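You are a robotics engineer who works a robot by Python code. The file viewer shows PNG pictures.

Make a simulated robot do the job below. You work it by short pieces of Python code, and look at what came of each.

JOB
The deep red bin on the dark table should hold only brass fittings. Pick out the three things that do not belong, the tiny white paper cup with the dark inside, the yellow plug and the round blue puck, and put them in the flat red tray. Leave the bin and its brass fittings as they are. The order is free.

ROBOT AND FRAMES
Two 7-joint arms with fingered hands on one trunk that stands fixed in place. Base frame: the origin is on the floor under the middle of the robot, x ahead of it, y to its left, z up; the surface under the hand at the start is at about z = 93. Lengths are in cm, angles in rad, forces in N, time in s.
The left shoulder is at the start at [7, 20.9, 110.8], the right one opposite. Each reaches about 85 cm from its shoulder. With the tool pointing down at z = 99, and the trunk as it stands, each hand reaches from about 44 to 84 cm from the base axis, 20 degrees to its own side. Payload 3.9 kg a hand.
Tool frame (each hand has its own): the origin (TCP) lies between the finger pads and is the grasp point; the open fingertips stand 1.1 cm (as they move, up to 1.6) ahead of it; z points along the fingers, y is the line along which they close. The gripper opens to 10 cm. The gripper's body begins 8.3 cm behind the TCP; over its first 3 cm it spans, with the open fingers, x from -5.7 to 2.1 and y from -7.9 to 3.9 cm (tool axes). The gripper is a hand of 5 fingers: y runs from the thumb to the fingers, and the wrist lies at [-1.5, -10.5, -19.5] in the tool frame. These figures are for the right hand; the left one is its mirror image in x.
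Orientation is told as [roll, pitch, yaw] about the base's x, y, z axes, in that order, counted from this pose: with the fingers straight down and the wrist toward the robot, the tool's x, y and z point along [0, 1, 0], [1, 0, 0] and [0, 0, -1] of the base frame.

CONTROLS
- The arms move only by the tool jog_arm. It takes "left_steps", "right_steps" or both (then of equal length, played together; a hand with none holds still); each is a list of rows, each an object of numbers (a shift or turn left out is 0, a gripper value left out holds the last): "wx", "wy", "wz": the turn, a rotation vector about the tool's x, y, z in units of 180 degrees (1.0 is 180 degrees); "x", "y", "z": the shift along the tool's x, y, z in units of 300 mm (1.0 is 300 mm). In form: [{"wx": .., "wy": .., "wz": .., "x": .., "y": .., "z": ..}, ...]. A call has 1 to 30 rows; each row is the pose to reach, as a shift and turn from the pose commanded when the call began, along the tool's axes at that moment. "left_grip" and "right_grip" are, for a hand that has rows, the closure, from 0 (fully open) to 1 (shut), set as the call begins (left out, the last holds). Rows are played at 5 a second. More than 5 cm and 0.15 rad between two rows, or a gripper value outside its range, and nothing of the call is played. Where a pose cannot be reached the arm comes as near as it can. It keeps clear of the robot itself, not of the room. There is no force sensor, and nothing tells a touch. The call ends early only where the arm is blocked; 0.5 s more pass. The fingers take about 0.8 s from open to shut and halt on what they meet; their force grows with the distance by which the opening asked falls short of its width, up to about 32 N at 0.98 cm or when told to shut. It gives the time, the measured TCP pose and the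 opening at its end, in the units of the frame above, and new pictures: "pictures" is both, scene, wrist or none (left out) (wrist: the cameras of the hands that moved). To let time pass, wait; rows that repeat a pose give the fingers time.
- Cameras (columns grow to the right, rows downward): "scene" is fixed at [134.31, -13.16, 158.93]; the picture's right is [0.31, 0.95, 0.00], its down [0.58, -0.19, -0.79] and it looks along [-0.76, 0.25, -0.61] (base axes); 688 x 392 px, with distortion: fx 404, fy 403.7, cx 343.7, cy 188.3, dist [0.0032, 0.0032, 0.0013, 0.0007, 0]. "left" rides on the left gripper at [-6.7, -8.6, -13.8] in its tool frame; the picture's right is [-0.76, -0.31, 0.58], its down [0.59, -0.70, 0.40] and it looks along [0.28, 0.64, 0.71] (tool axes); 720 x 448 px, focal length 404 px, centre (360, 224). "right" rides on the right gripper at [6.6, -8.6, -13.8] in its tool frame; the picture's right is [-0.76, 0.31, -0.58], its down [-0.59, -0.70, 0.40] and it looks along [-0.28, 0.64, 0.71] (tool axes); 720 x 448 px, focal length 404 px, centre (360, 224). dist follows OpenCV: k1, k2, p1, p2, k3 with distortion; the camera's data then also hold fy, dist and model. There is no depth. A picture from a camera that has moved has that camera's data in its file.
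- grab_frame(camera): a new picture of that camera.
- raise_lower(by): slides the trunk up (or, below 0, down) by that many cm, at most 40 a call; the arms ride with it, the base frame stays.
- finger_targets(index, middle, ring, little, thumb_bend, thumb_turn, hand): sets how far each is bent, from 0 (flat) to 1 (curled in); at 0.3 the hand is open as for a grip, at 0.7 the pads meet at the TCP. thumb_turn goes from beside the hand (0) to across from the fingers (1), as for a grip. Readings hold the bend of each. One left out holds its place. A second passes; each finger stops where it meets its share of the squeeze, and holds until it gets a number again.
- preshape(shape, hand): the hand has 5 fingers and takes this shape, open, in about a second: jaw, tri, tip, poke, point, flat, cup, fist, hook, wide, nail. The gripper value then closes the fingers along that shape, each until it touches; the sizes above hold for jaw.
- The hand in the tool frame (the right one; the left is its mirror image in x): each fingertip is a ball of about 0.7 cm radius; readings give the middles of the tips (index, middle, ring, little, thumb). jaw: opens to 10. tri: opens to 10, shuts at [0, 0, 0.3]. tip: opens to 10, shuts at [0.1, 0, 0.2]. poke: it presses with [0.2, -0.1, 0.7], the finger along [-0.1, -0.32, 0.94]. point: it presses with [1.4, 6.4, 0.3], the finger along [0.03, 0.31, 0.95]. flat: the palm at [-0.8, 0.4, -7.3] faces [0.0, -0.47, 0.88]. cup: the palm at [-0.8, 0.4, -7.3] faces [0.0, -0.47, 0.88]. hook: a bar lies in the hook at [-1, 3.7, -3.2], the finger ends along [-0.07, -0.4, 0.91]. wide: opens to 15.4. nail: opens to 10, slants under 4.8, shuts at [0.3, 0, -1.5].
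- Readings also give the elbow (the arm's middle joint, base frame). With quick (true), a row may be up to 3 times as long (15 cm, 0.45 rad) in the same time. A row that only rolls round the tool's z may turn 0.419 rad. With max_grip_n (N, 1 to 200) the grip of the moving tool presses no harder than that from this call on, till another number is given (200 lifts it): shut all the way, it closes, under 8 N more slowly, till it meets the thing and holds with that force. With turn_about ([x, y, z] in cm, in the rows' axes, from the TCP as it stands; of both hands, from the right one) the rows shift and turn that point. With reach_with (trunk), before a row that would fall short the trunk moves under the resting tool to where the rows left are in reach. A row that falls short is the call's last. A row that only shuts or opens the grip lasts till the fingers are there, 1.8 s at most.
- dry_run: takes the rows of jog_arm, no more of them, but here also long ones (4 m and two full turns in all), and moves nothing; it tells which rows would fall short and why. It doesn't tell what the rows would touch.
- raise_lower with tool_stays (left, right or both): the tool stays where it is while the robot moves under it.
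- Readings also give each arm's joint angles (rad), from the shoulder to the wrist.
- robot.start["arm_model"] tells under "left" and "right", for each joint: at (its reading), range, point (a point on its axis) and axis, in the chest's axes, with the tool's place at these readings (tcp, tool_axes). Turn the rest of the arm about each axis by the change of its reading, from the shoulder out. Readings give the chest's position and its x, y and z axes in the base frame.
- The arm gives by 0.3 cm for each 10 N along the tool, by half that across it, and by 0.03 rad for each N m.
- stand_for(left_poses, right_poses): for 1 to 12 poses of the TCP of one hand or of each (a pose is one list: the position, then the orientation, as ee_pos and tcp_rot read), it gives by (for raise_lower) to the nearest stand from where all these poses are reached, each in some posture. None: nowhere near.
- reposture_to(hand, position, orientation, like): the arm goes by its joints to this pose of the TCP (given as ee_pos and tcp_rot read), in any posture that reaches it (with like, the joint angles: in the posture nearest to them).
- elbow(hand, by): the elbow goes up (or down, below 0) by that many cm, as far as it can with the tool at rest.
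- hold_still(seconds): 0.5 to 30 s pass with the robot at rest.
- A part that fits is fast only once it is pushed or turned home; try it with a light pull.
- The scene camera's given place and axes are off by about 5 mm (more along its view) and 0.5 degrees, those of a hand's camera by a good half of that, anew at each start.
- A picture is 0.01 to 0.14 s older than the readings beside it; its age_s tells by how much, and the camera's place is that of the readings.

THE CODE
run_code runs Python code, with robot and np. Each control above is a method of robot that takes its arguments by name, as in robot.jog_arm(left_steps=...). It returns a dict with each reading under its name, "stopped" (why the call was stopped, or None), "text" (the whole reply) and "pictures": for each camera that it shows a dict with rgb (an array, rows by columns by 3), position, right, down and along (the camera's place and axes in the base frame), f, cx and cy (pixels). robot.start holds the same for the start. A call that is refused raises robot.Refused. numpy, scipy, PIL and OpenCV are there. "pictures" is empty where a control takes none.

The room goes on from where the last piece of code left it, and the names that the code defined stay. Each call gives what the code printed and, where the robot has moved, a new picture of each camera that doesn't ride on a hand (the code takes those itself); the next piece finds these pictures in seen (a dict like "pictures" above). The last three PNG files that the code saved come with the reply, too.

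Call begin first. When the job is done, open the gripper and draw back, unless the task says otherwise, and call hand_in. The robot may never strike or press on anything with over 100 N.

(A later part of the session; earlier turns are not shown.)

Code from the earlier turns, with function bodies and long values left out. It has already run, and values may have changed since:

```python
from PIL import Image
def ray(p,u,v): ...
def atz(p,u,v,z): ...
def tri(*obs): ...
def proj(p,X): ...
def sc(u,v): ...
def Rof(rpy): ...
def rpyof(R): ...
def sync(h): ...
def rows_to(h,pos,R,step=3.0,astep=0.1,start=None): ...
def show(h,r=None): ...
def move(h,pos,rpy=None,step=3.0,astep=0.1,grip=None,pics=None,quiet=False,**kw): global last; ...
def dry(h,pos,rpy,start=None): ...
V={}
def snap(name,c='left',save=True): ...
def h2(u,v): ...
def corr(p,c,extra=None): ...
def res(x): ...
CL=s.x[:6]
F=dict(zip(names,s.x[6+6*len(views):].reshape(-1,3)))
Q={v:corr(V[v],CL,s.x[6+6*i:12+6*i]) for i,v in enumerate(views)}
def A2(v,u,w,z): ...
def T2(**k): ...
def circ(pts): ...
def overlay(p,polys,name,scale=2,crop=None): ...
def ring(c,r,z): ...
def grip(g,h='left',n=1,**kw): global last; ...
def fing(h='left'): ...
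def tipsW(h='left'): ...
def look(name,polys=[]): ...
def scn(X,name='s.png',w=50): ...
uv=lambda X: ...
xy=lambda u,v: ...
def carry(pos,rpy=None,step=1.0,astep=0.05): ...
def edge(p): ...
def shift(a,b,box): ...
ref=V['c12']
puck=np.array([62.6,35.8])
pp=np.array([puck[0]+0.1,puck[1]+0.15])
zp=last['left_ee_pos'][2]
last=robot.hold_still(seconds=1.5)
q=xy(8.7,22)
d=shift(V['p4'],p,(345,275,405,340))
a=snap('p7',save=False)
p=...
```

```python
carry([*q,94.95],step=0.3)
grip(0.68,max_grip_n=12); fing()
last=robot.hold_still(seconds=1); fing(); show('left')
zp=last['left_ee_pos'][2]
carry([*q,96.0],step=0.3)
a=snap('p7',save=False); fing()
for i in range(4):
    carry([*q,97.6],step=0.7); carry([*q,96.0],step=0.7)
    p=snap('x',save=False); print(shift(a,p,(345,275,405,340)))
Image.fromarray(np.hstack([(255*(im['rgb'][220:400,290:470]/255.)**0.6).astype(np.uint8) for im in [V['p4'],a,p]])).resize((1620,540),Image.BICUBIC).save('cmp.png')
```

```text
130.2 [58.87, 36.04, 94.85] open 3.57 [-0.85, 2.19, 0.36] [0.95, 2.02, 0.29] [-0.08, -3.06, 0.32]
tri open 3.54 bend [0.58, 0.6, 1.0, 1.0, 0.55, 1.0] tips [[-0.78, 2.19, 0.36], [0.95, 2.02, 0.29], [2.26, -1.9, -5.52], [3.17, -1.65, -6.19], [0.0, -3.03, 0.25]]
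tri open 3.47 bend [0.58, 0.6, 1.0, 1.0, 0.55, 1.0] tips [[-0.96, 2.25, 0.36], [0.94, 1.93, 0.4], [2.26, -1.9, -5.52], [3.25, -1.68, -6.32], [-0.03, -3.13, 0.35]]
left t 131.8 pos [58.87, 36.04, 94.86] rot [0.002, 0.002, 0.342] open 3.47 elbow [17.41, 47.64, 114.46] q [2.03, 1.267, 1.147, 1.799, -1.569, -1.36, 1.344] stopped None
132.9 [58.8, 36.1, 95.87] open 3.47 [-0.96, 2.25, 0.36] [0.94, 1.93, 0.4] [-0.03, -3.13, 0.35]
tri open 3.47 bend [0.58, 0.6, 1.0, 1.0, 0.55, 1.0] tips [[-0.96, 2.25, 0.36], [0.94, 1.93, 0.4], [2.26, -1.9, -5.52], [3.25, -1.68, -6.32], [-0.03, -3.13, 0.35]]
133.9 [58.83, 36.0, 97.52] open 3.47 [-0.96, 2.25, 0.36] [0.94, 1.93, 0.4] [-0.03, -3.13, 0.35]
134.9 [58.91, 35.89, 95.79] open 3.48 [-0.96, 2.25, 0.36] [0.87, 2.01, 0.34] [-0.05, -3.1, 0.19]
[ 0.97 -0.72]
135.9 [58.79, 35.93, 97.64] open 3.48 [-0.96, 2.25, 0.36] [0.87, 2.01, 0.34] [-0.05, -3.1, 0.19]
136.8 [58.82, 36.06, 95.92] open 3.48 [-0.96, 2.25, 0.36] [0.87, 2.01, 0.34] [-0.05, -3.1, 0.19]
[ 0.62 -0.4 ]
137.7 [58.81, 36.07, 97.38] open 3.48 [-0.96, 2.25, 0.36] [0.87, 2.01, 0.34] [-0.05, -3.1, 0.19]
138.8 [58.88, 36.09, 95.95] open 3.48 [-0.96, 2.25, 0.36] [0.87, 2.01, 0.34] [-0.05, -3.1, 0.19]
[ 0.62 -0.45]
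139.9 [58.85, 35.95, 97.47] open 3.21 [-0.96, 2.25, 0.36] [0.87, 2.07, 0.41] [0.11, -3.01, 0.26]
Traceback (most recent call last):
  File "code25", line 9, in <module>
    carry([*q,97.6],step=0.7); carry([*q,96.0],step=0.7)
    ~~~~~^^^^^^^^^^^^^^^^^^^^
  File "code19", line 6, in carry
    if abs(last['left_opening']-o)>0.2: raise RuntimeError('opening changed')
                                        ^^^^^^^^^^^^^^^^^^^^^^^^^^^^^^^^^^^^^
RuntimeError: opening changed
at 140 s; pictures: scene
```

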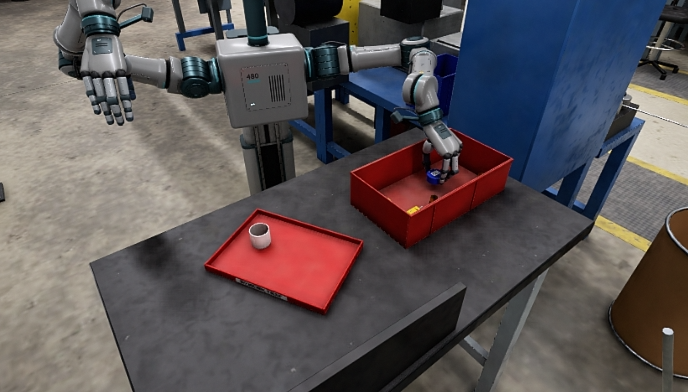

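```python
p=snap('x',save=False); print(shift(a,p,(345,275,405,340)))
move('left',[*q,95.6],step=0.5); fing()
p2=snap('x2',save=False); print(shift(a,p2,(345,275,405,340)))
Image.fromarray(np.hstack([(255*(im['rgb'][220:400,290:470]/255.)**0.6).astype(np.uint8) for im in [a,p,p2]])).resize((1620,540),Image.BICUBIC).save('cmp.png')
scn([*q,97],w=25)
```

```text
[ 0.56 -0.31]
left t 141.1 pos [58.83, 36.09, 95.44] rot [0.003, 0.002, 0.342] open 3.47 elbow [17.77, 47.57, 114.72] q [1.983, 1.274, 1.204, 1.801, -1.573, -1.377, 1.344] stopped None
tri open 3.47 bend [0.58, 0.6, 1.0, 1.0, 0.55, 1.0] tips [[-0.96, 2.25, 0.36], [0.87, 2.07, 0.41], [2.21, -1.91, -5.38], [3.2, -1.69, -6.1], [-0.02, -3.1, 0.34]]
[ 0.57 -0.75]
at 141 s; pictures: scene, cmp.png, s.png
```

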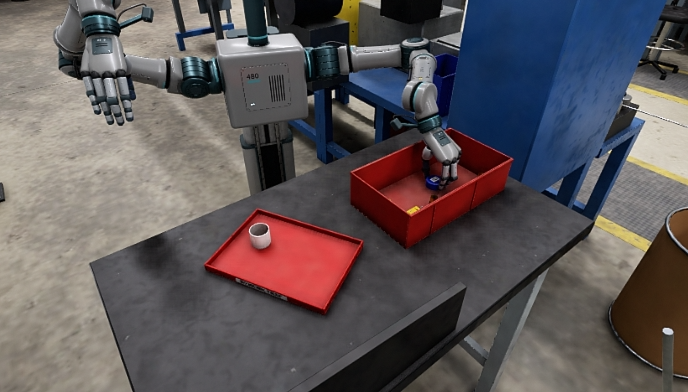

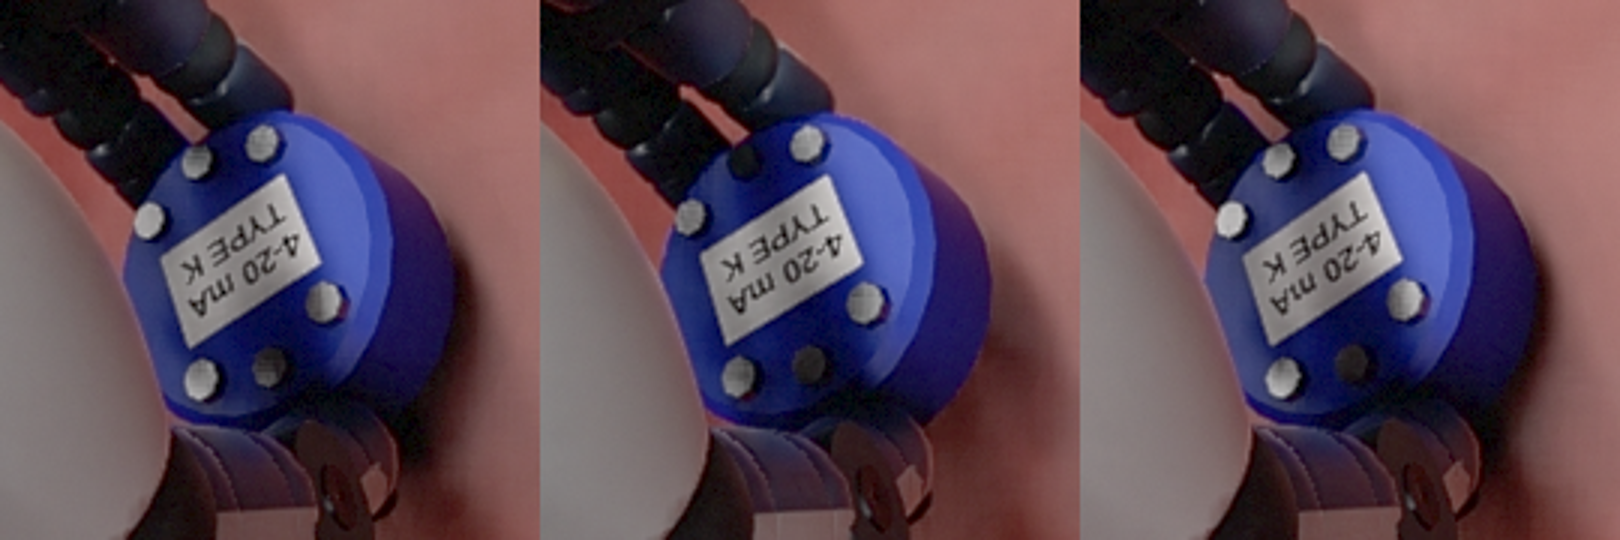

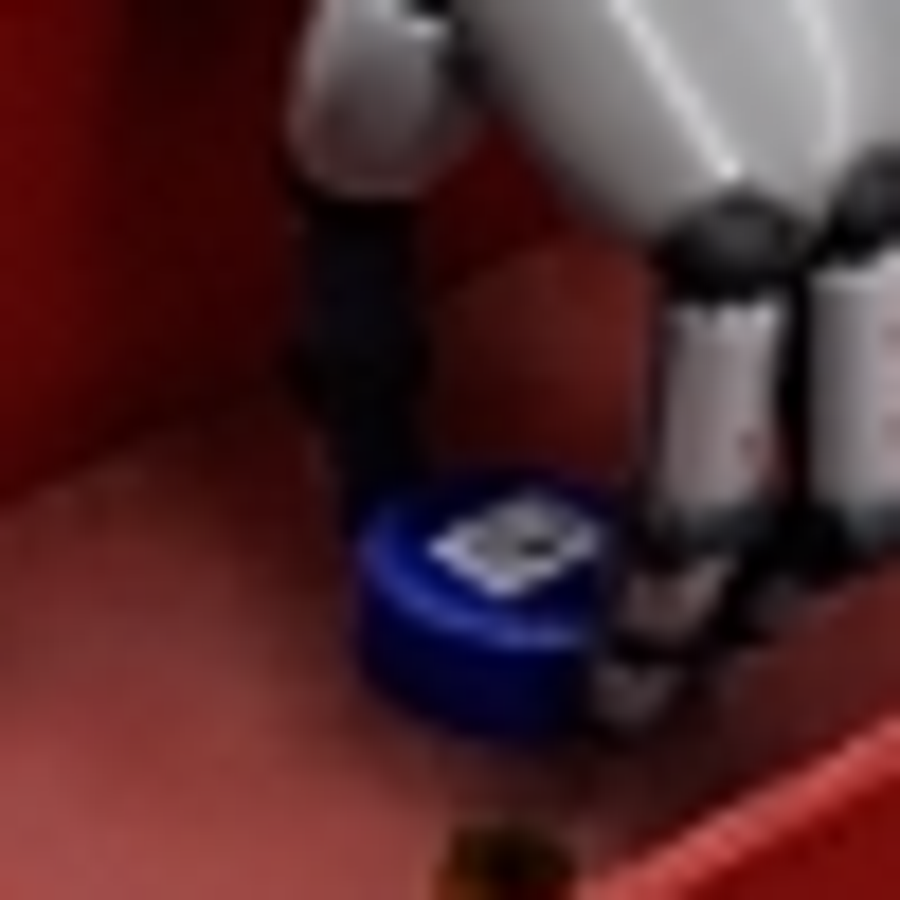

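```python
def carry2(pos,rpy=None,step=1.0,astep=0.05,box=(345,275,405,340),lim=4):
    move('left',pos,rpy,step=step,astep=astep,quiet=True)
    p=snap('x',save=False); d=shift(a,p,box)
    print(last['time_s'],last['left_ee_pos'],'open',last['left_opening'],d)
    if np.linalg.norm(d)>lim:
        look('bad'); raise RuntimeError('shifted')
    return d
carry2([*xy(7.5,22),107],step=0.8)
carry2([*xy(2,14),107],step=1.1)
carry2([*xy(1,-5),107],[0,0,-0.1],step=1.4)
carry2([71,-5.8,100.5],[0,0,-0.4],step=1.3)
carry2([71,-5.8,95.6],step=0.7)
look('p5')
scn([71,-5.8,98])
```

```text
144.4 [57.64, 35.69, 106.82] open 3.47 [ 0.52 -0.69]
146.6 [55.21, 26.14, 106.9] open 3.47 [ 0.62 -0.7 ]
149.8 [60.54, 7.98, 106.81] open 3.47 [ 0.42 -0.75]
153.5 [71.02, -5.79, 100.32] open 3.47 [ 0.52 -0.81]
155.4 [71.07, -6.01, 95.37] open 3.47 [ 0.54 -0.84]
at 155 s; pictures: scene, p5.png, s.png
```

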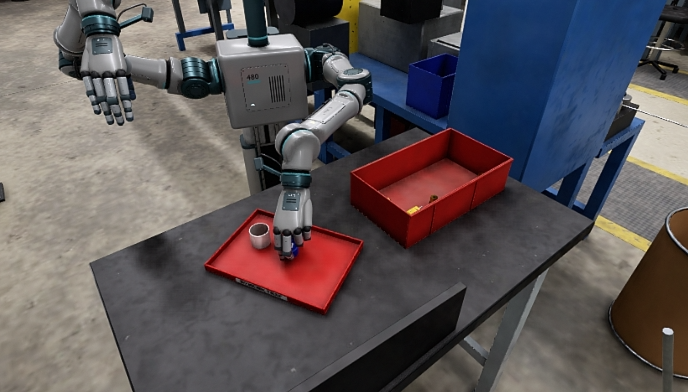

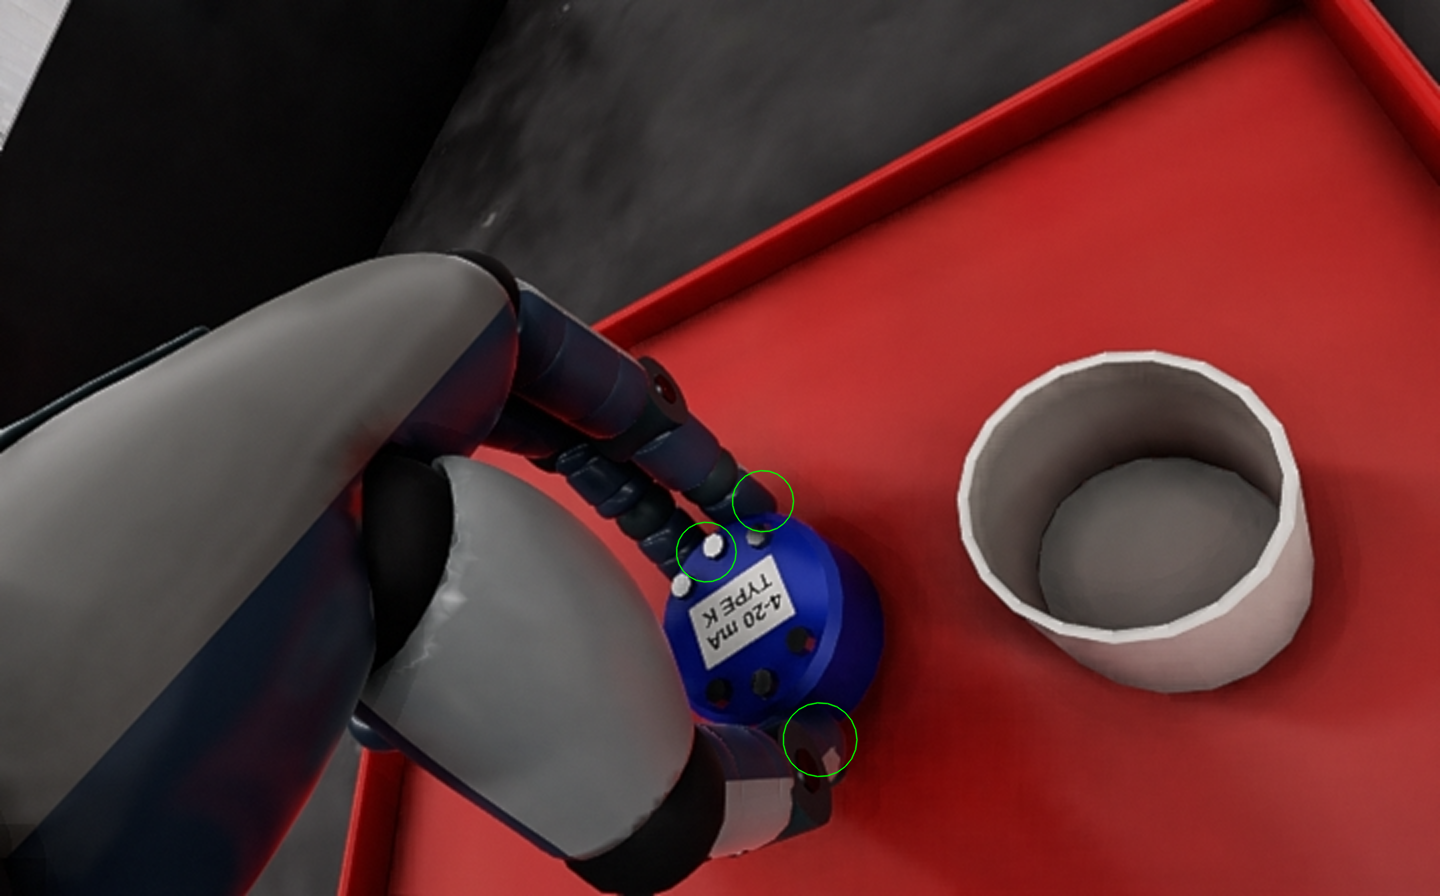

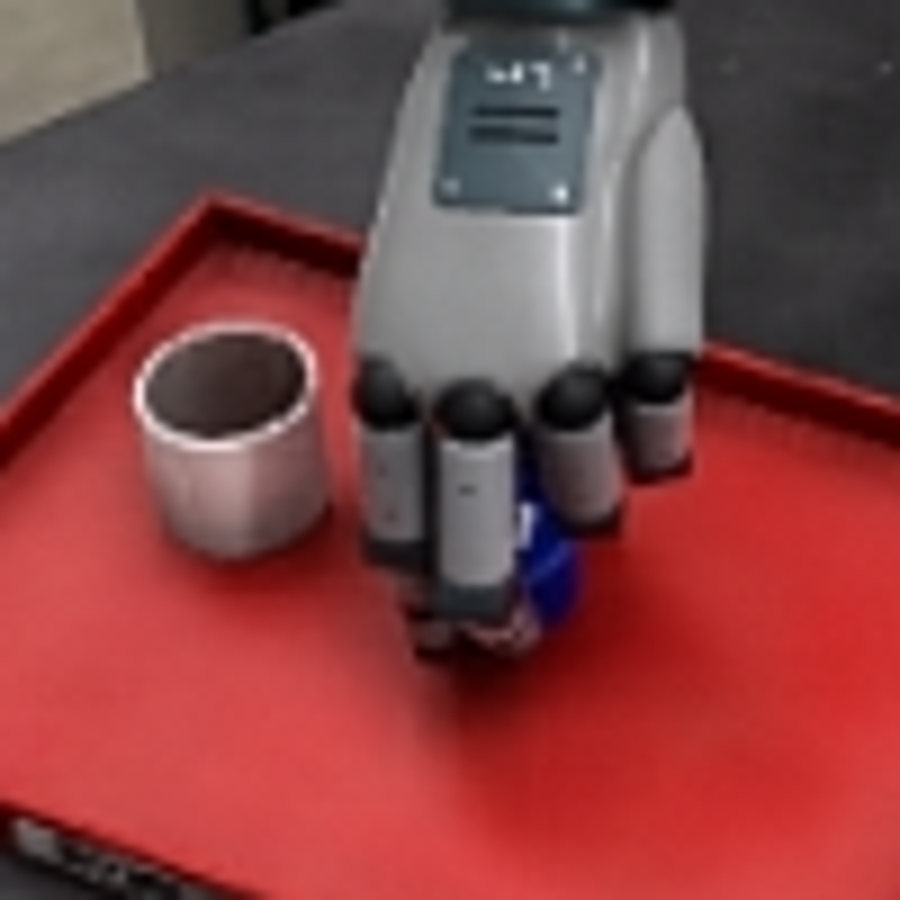

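```python
carry2([71,-5.8,95.0],step=0.2)
grip(0.52); grip(0.34); fing()
move('left',[71,-5.8,101],step=0.8)
look('p8')
move('left',[68,-2,110],step=2.5)
for k in ['p1','p2','p4']: Q[k]=corr(V[k],CL)
print('screws',T2(p1=(1242,317),p2=(1214,201),L3=(1211,549),L5=(1097,240),L2=(908,474)),T2(p1=(1284,352),p2=(1263,237),L3=(1213,586),L5=(1126,243),L2=(921,496)))
plug=np.array([67.2,26.05]); PY=0.34
def box(c,yaw,w,l,z):
    u=np.array([np.cos(yaw),np.sin(yaw)]);v=np.array([-u[1],u[0]])
    return [[*(c+a_*u*w/2+b_*v*l/2),z] for a_,b_ in [(-1,-1),(1,-1),(1,1),(-1,1)]]
move('left',[*plug,110],[0,0,PY],step=3,grip=0.54)
move('left',[*plug,99],step=1.5)
look('g1',[box(plug,PY,2.4,3.5,94.75),box(plug,PY,2.4,3.5,93.55)]+[ring(F[k],0.9,97.15) for k in ['fitF','fitM','fitN']])
scn([*plug,100])
```

```text
156.5 [70.91, -5.92, 94.82] open 3.47 [ 0.25 -1.17]
tri open 6.57 bend [0.43, 0.44, 0.93, 0.96, 0.45, 1.0] tips [[-0.92, 3.99, 0.4], [0.88, 4.04, 0.43], [2.4, -1.6, -4.14], [3.41, -1.62, -4.87], [-0.01, -4.01, 0.31]]
left t 160.3 pos [71.01, -5.87, 100.86] rot [0.003, -0.004, -0.4] open 6.6 elbow [35.51, 20.13, 116.73] q [1.78, 0.084, 1.487, 0.834, -1.271, -1.243, 0.749] stopped None
left t 161.9 pos [68.0, -2.15, 109.73] rot [0.003, -0.004, -0.4] open 6.6 elbow [33.97, 24.85, 120.73] q [1.911, 0.232, 1.571, 1.002, -1.171, -1.44, 0.826] stopped None
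screws (array([68.01, 25.41, 94.88]), array([0.03, 0.08, 0.04, 0.03, 0.01])) (array([66.89, 25.01, 94.85]), array([0.03, 0.09, 0.02, 0.06, 0.02]))
left t 164.4 pos [67.33, 25.91, 109.81] rot [-0.002, -0.001, 0.339] open 4.68 elbow [27.35, 38.68, 120.98] q [2.061, 0.757, 1.365, 1.311, -1.265, -1.644, 1.379] stopped None
left t 166.4 pos [67.28, 25.99, 98.82] rot [-0.002, -0.002, 0.339] open 4.68 elbow [27.31, 40.54, 117.57] q [1.93, 0.84, 1.272, 1.471, -1.471, -1.422, 1.447] stopped None
at 166 s; pictures: scene, p8.png, g1.png, s.png
```

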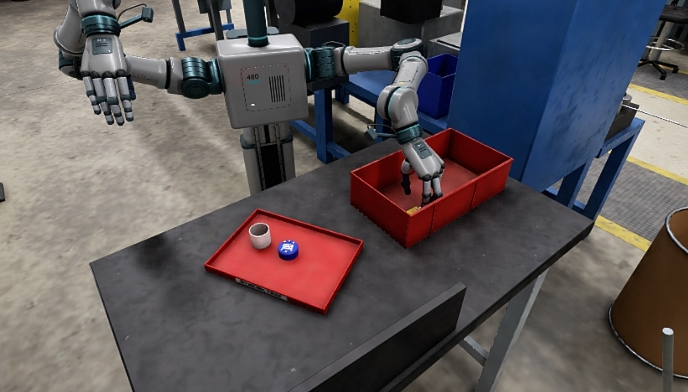

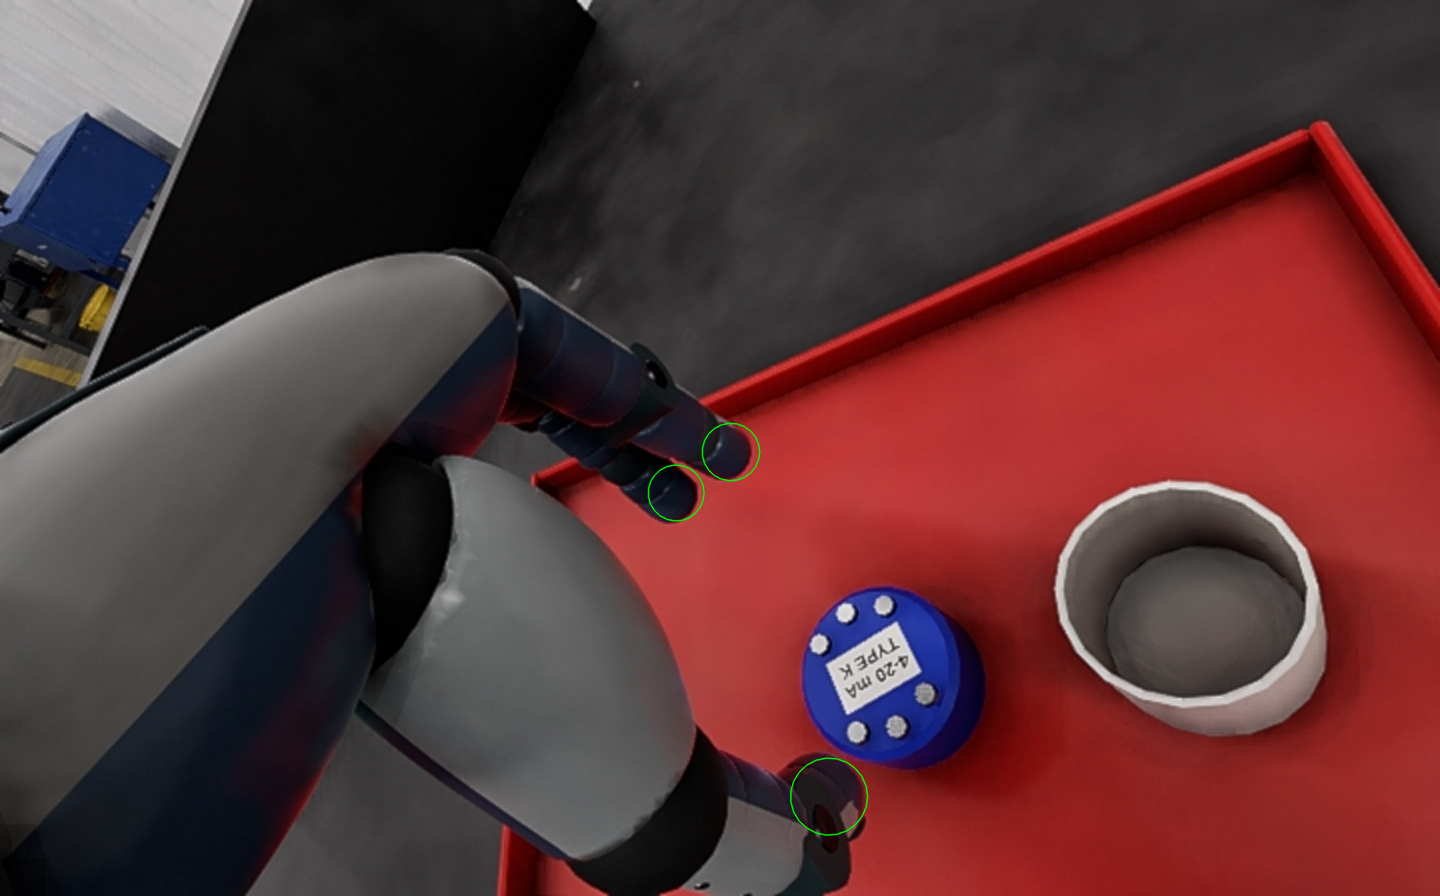

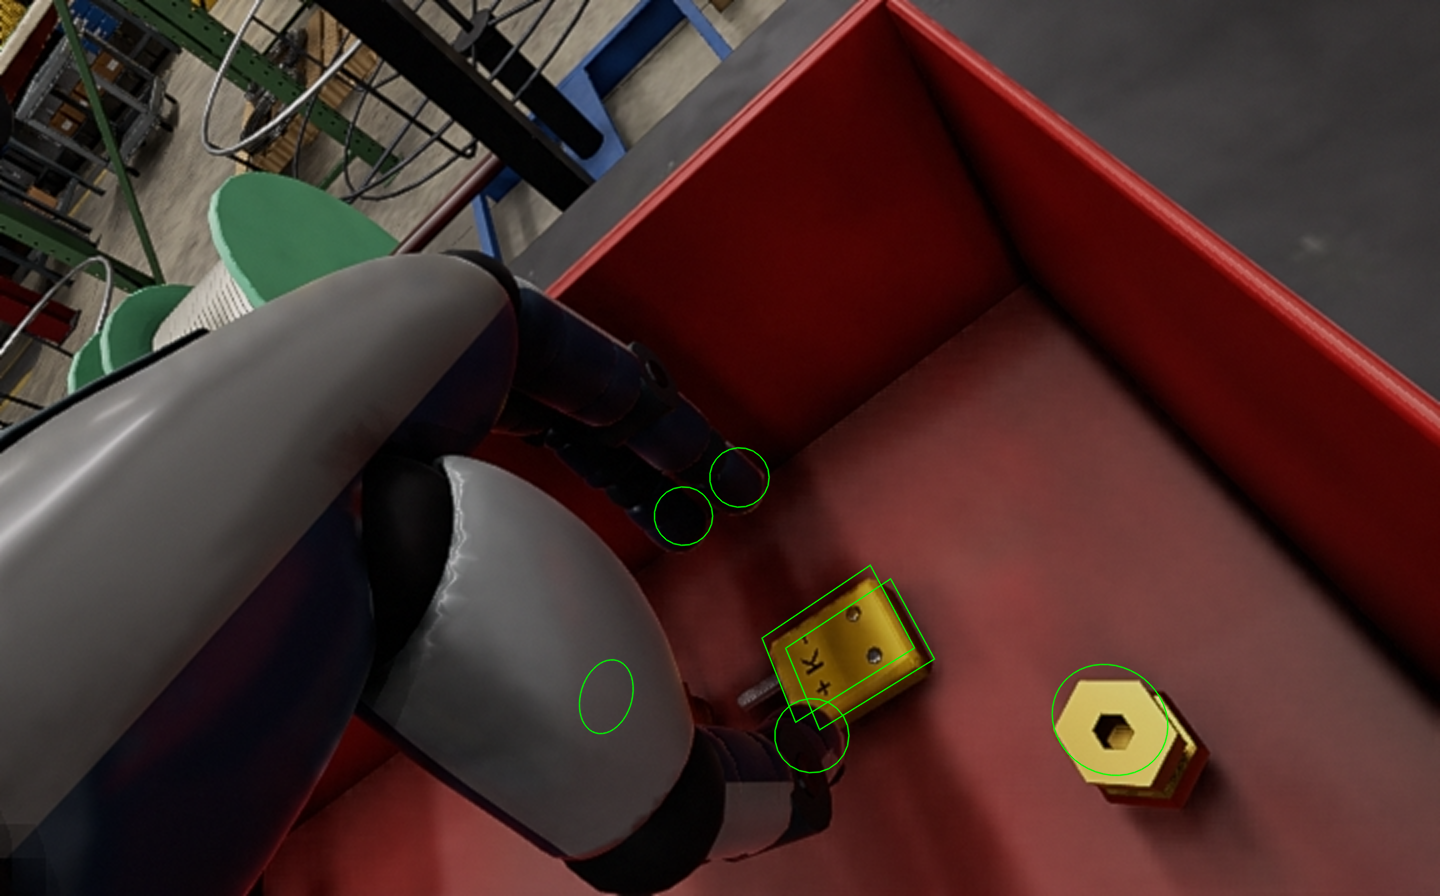

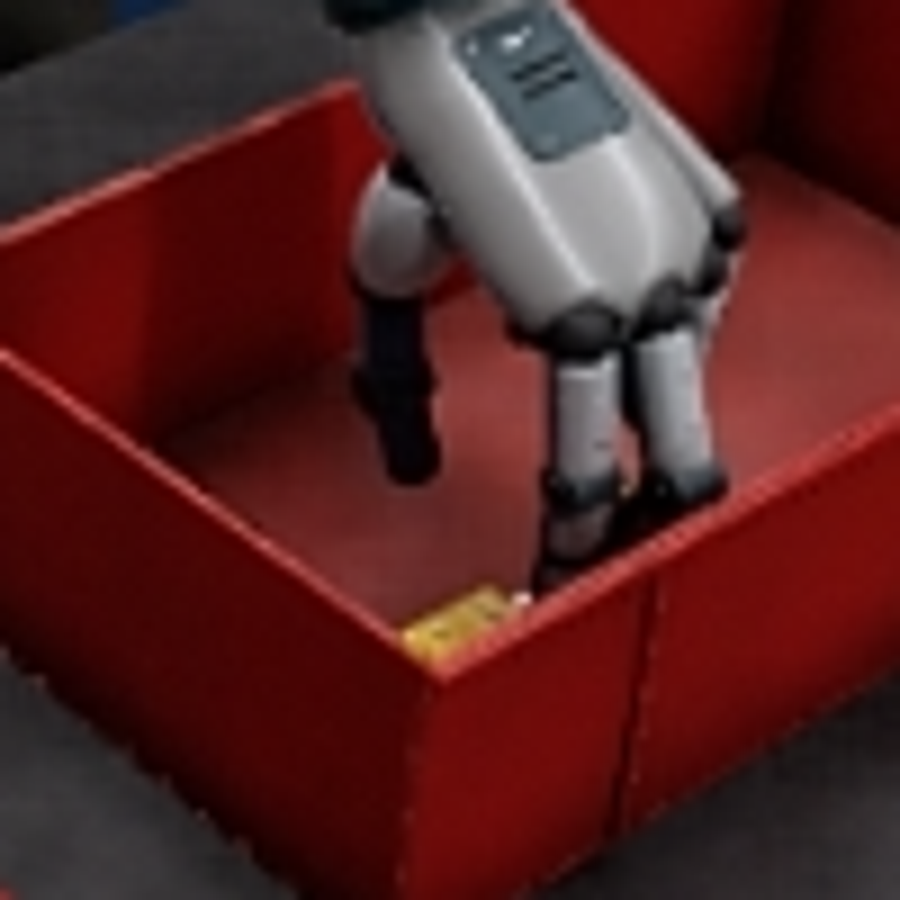

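```python
gp=np.array([67.15,26.0])
move('left',[*gp,96.3],step=0.6)
look('g2',[box(plug,PY,2.4,3.5,94.75)]+[ring(F[k],0.9,97.15) for k in ['fitF','fitM','fitN']])
print(np.c_[[uv(t) for t in tipsW()],tipsW()[:,2]],uv(F['fitM']))
move('left',[*gp,94.85],step=0.3)
look('g3',[box(plug,PY,2.4,3.5,94.75)]+[ring(F[k],0.9,97.15) for k in ['fitF','fitM','fitN']])
print(np.c_[[uv(t) for t in tipsW()],tipsW()[:,2]])
scn([*plug,100])
```

```text
left t 167.9 pos [67.26, 26.03, 96.23] rot [-0.002, -0.001, 0.339] open 4.68 elbow [27.55, 40.81, 116.66] q [1.899, 0.846, 1.255, 1.487, -1.517, -1.379, 1.463] stopped None
[[ 16.27   8.85  95.78]
 [ 16.23  10.5   95.95]
 [ 11.6   12.04 100.32]
 [ 11.69  12.98 101.09]
 [ 10.12   9.61  95.89]] [14.25 14.96]
left t 169.2 pos [67.19, 25.96, 94.58] rot [-0.002, -0.001, 0.339] open 4.68 elbow [27.77, 40.6, 116.11] q [1.883, 0.846, 1.237, 1.494, -1.543, -1.347, 1.471] stopped None
[[16.18  8.8  94.13]
 [16.14 10.45 94.3 ]
 [11.51 12.   98.67]
 [11.6  12.94 99.44]
 [10.03  9.56 94.24]]
at 169 s; pictures: scene, g2.png, g3.png, s.png
```

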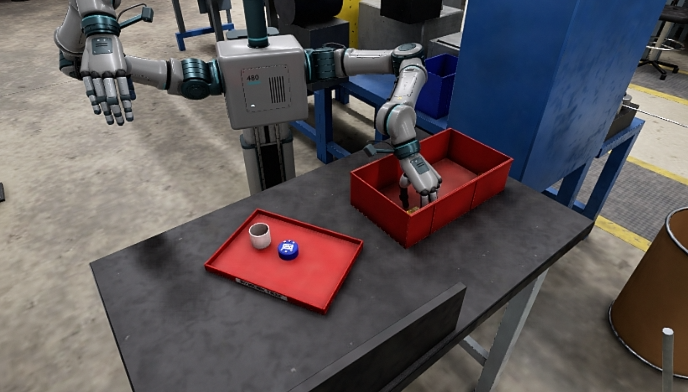

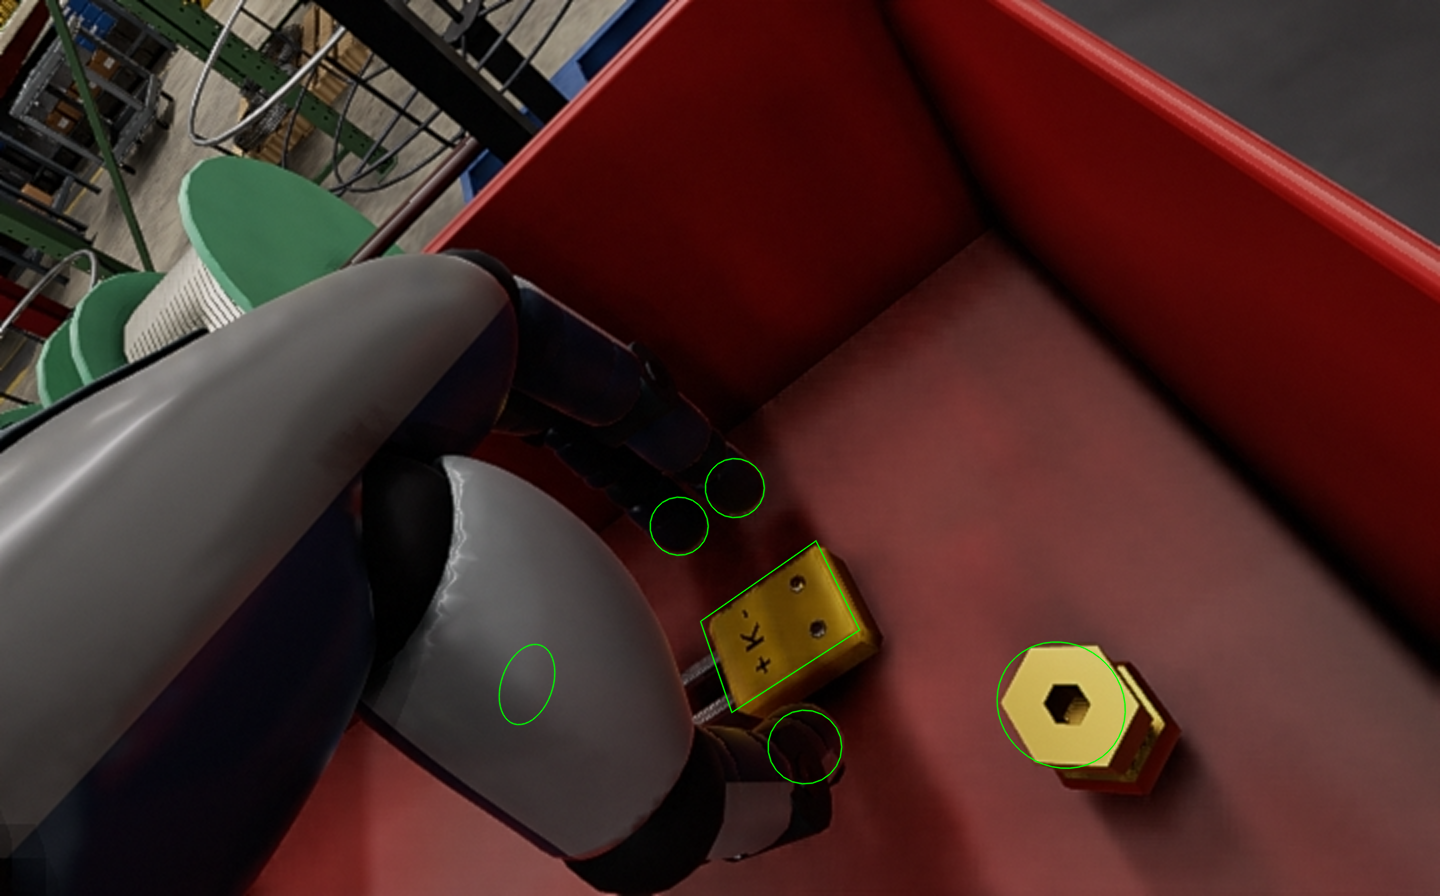

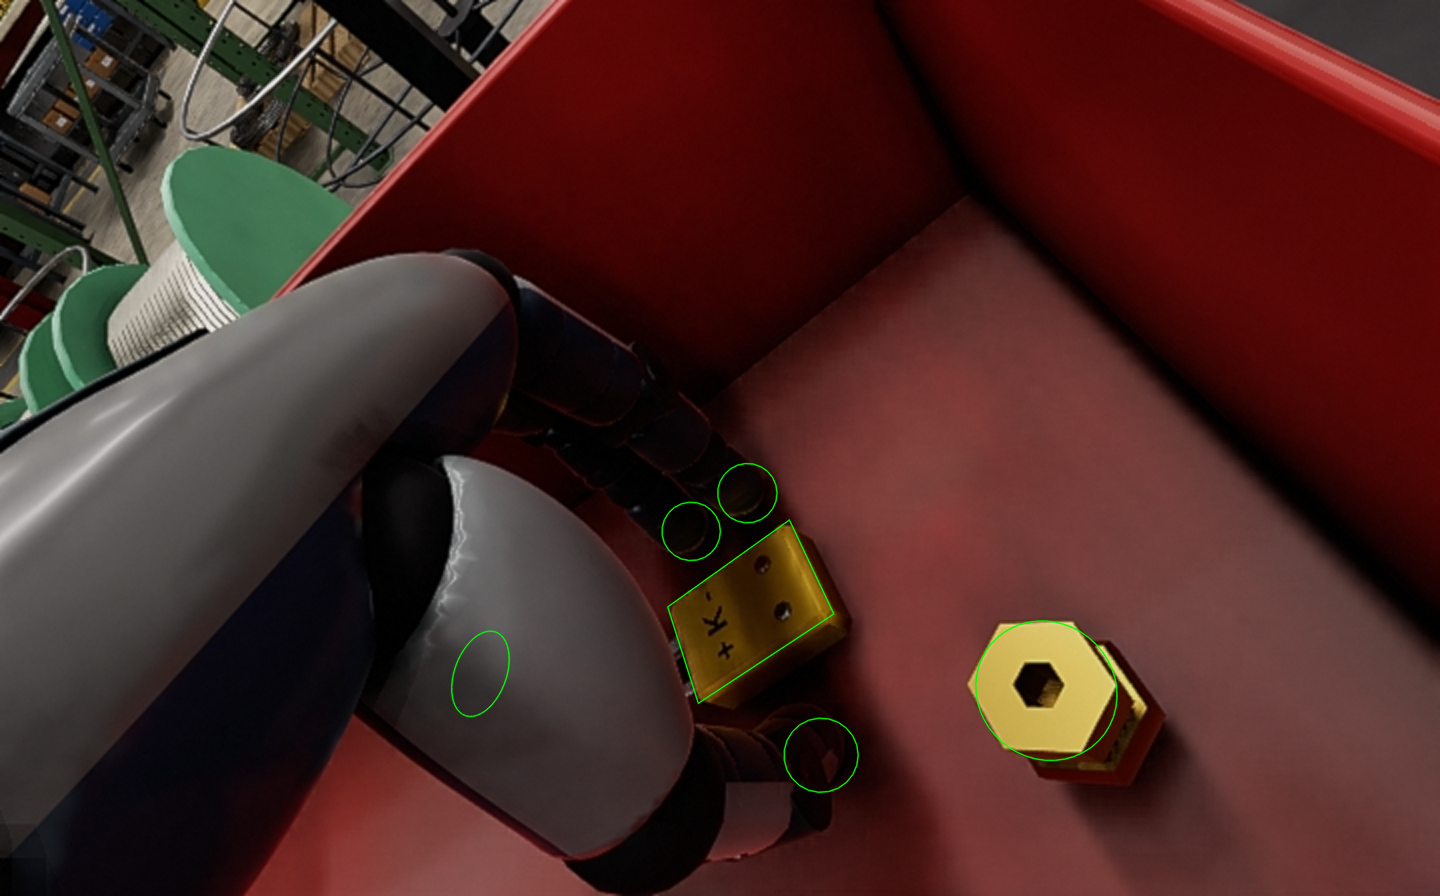

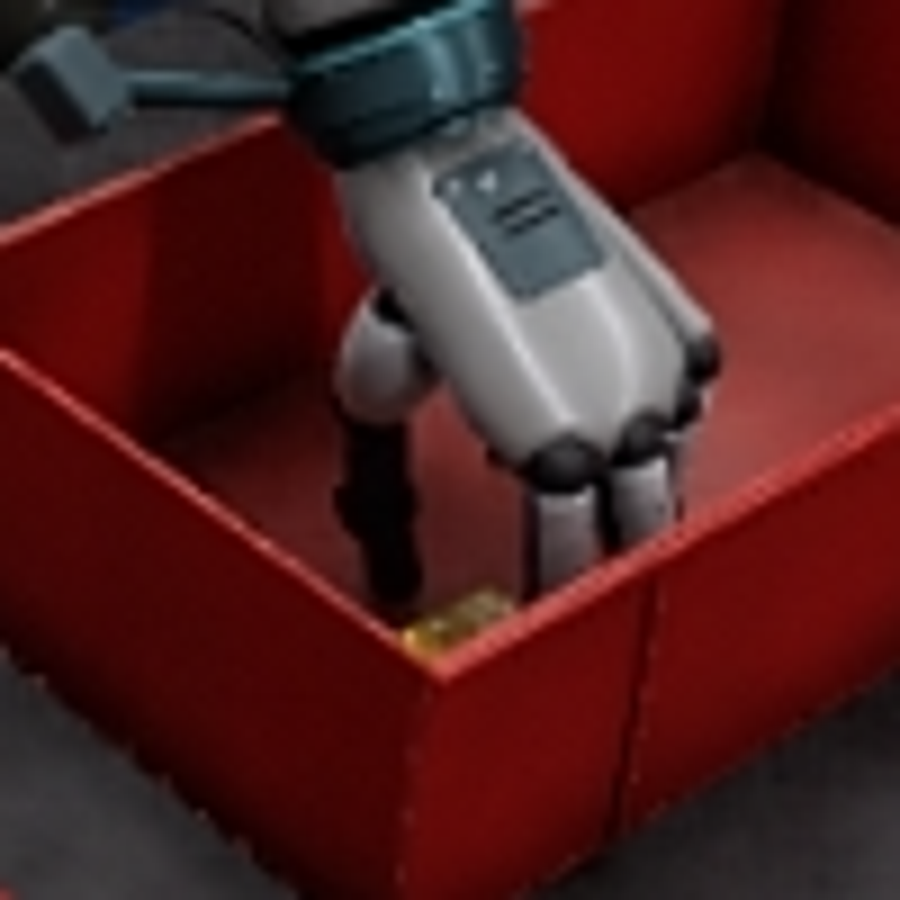

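```python
grip(0.84,max_grip_n=6); fing()
last=robot.hold_still(seconds=1); fing(); show('left')
zg=last['left_ee_pos'][2]
look('g4',[box(plug,PY,2.4,3.5,94.75)])
move('left',[*gp,96.0],step=0.3); fing()
last=robot.hold_still(seconds=1.5); fing()
look('g5',[box(plug,PY,2.4,3.5,94.75+last['left_ee_pos'][2]-zg)])
Image.fromarray(np.hstack([(255*(im['rgb'][220:400,290:470]/255.)**0.5).astype(np.uint8) for im in [V['g3'],V['g4'],V['g5']]])).resize((1620,540),Image.BICUBIC).save('cmp.png')
```

```text
tri open 2.28 bend [0.63, 0.63, 0.96, 1.0, 0.59, 1.0] tips [[-0.77, 1.49, 0.42], [0.92, 1.6, 0.36], [2.3, -1.75, -4.5], [3.16, -1.9, -5.55], [-0.02, -2.14, 0.32]]
tri open 2.07 bend [0.63, 0.63, 1.0, 1.0, 0.59, 1.0] tips [[-0.81, 1.38, 0.34], [0.9, 1.58, 0.27], [2.32, -1.96, -5.39], [3.2, -1.67, -6.26], [-0.02, -2.14, 0.32]]
left t 171.3 pos [67.19, 25.96, 94.59] rot [-0.002, -0.001, 0.339] open 2.07 elbow [27.77, 40.6, 116.11] q [1.883, 0.846, 1.237, 1.494, -1.545, -1.347, 1.471] stopped None
left t 172.4 pos [67.19, 25.94, 95.79] rot [-0.002, -0.001, 0.339] open 2.08 elbow [27.48, 40.41, 116.63] q [1.902, 0.845, 1.239, 1.489, -1.52, -1.365, 1.464] stopped None
tri open 2.08 bend [0.63, 0.63, 1.0, 1.0, 0.59, 1.0] tips [[-0.9, 1.47, 0.41], [0.9, 1.7, 0.32], [2.35, -1.87, -5.44], [3.23, -1.73, -6.24], [-0.02, -2.14, 0.32]]
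tri open 2.08 bend [0.63, 0.63, 1.0, 1.0, 0.59, 1.0] tips [[-0.9, 1.47, 0.41], [0.9, 1.7, 0.32], [2.35, -1.87, -5.44], [3.23, -1.73, -6.24], [-0.09, -2.08, 0.31]]
at 174 s; pictures: scene, g4.png, g5.png, cmp.png
```

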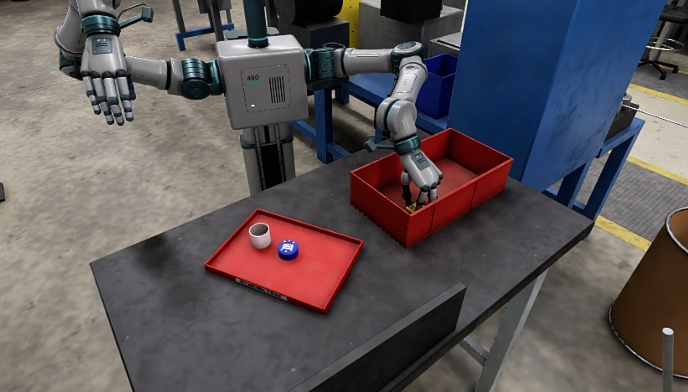

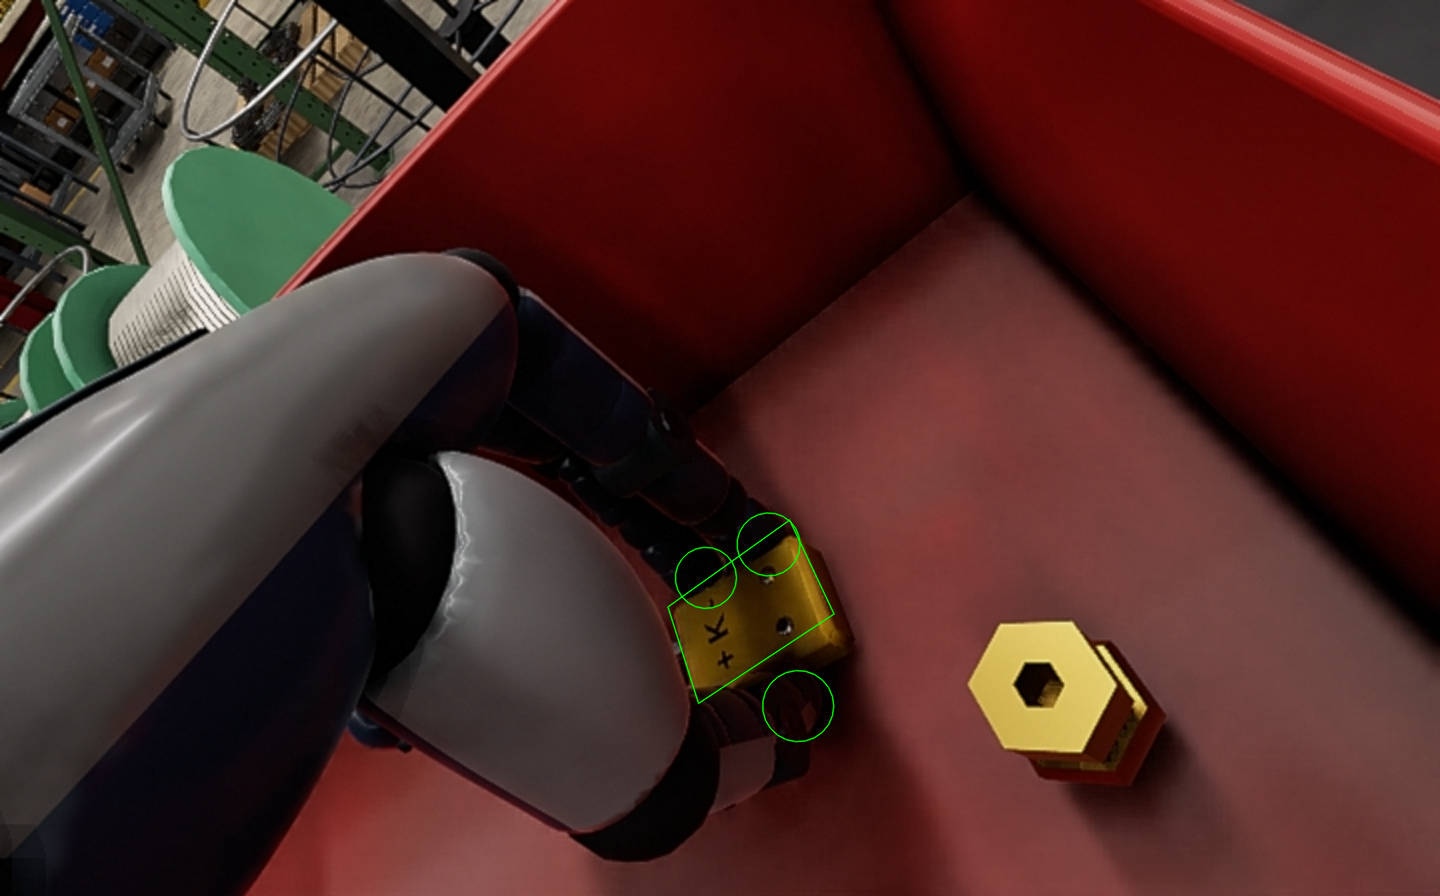

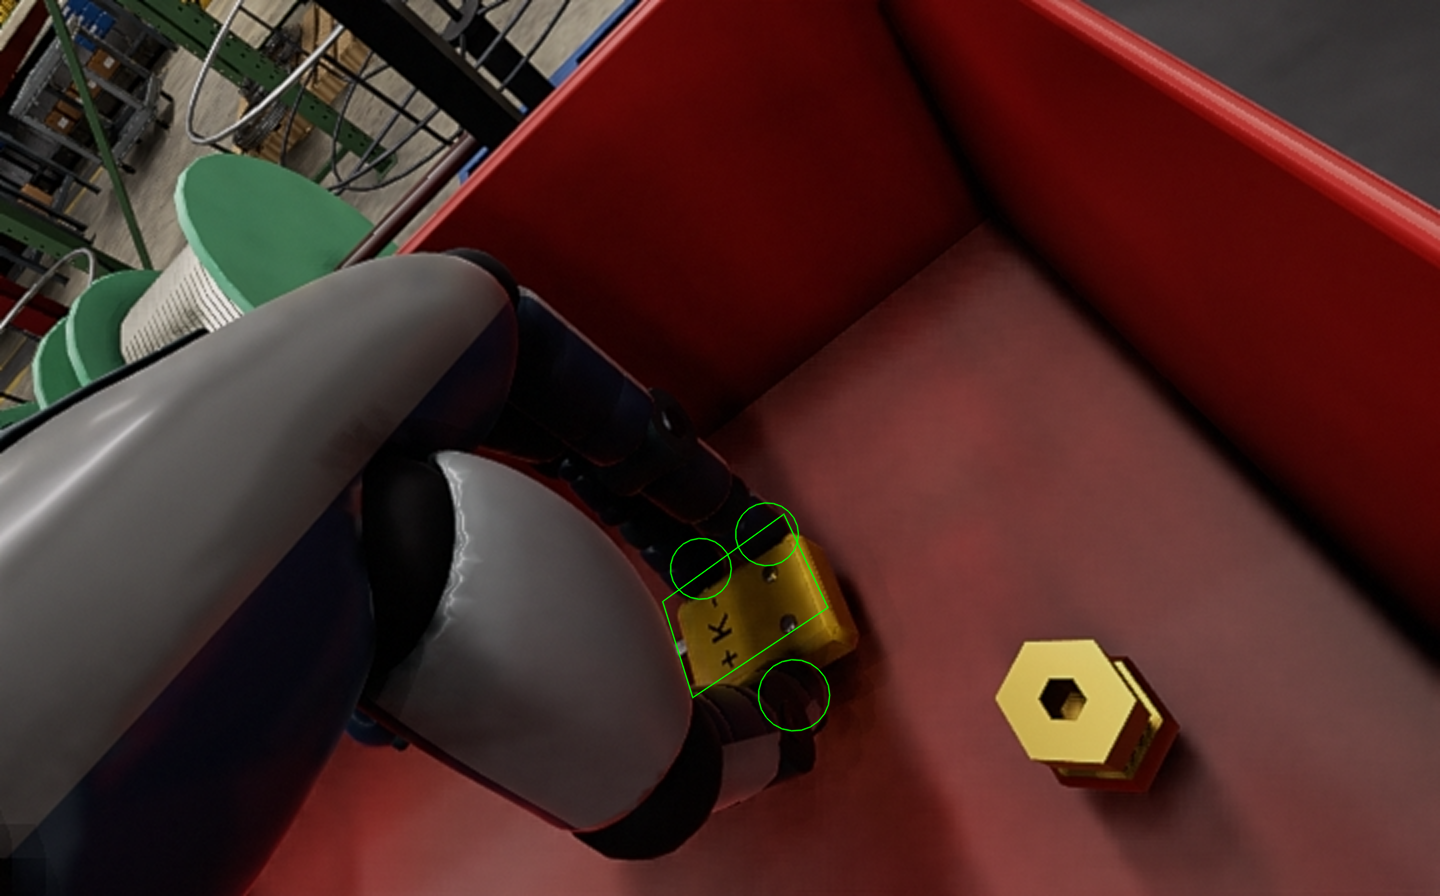

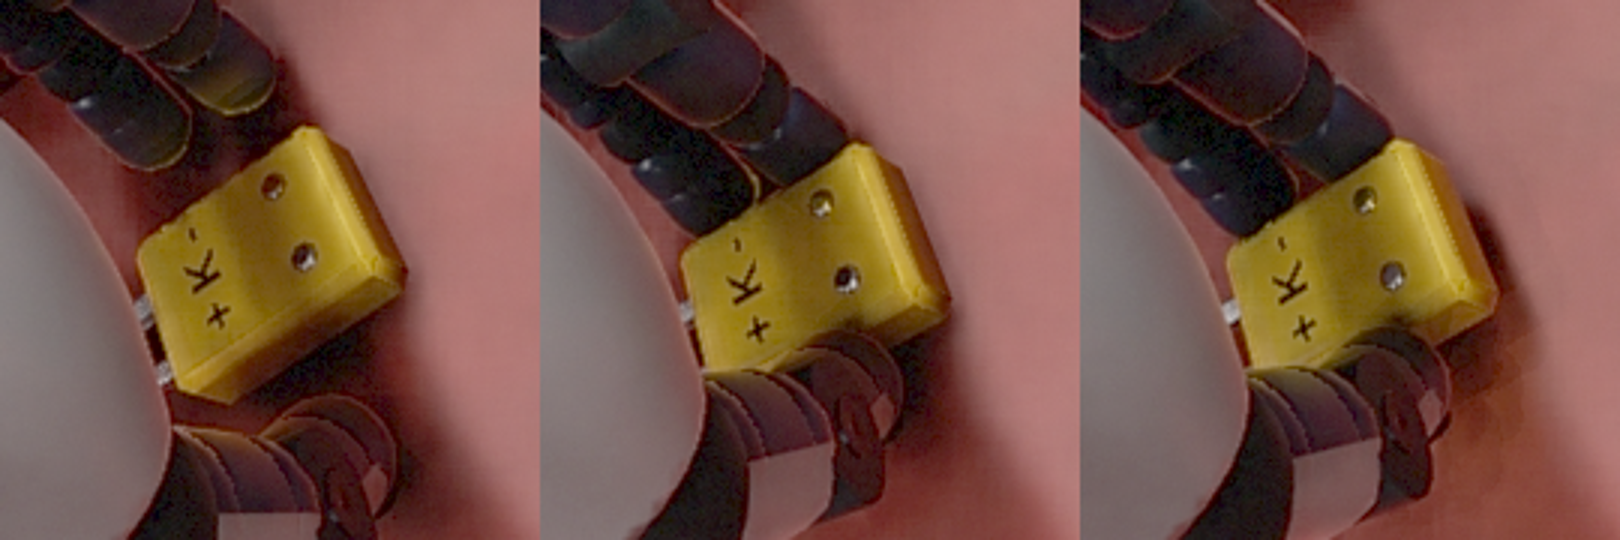

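```python
a=V['g5']; PB=(345,280,415,330)
q=xy(13.3,8.2)
carry2([*q,96.1],step=0.3,box=PB)
for i in range(3):
    carry2([*q,97.6],step=0.7,box=PB); carry2([*q,96.1],step=0.7,box=PB)
fing()
Image.fromarray(np.hstack([(255*(im['rgb'][220:400,290:470]/255.)**0.5).astype(np.uint8) for im in [V['g4'],V['g5'],V['x']]])).resize((1620,540),Image.BICUBIC).save('cmp.png')
```

```text
175.4 [67.88, 24.66, 95.97] open 2.08 [ 0.17 -0.18]
176.4 [67.91, 24.48, 97.47] open 2.12 [-0.52 -0.38]
177.3 [67.82, 24.49, 95.82] open 2.11 [-0.32 -0.02]
178.3 [67.82, 24.57, 97.5] open 2.1 [ 0.1  -0.09]
179.1 [67.78, 24.65, 95.94] open 2.1 [-0.13  0.03]
180.1 [67.88, 24.61, 97.42] open 2.1 [ 0.21 -0.06]
181.0 [67.87, 24.57, 95.9] open 2.1 [-0.16 -0.01]
tri open 2.1 bend [0.63, 0.63, 1.0, 1.0, 0.59, 1.0] tips [[-0.9, 1.47, 0.41], [0.8, 1.63, 0.33], [2.35, -1.87, -5.44], [3.23, -1.73, -6.24], [-0.04, -2.13, 0.23]]
at 181 s; pictures: scene, cmp.png
```

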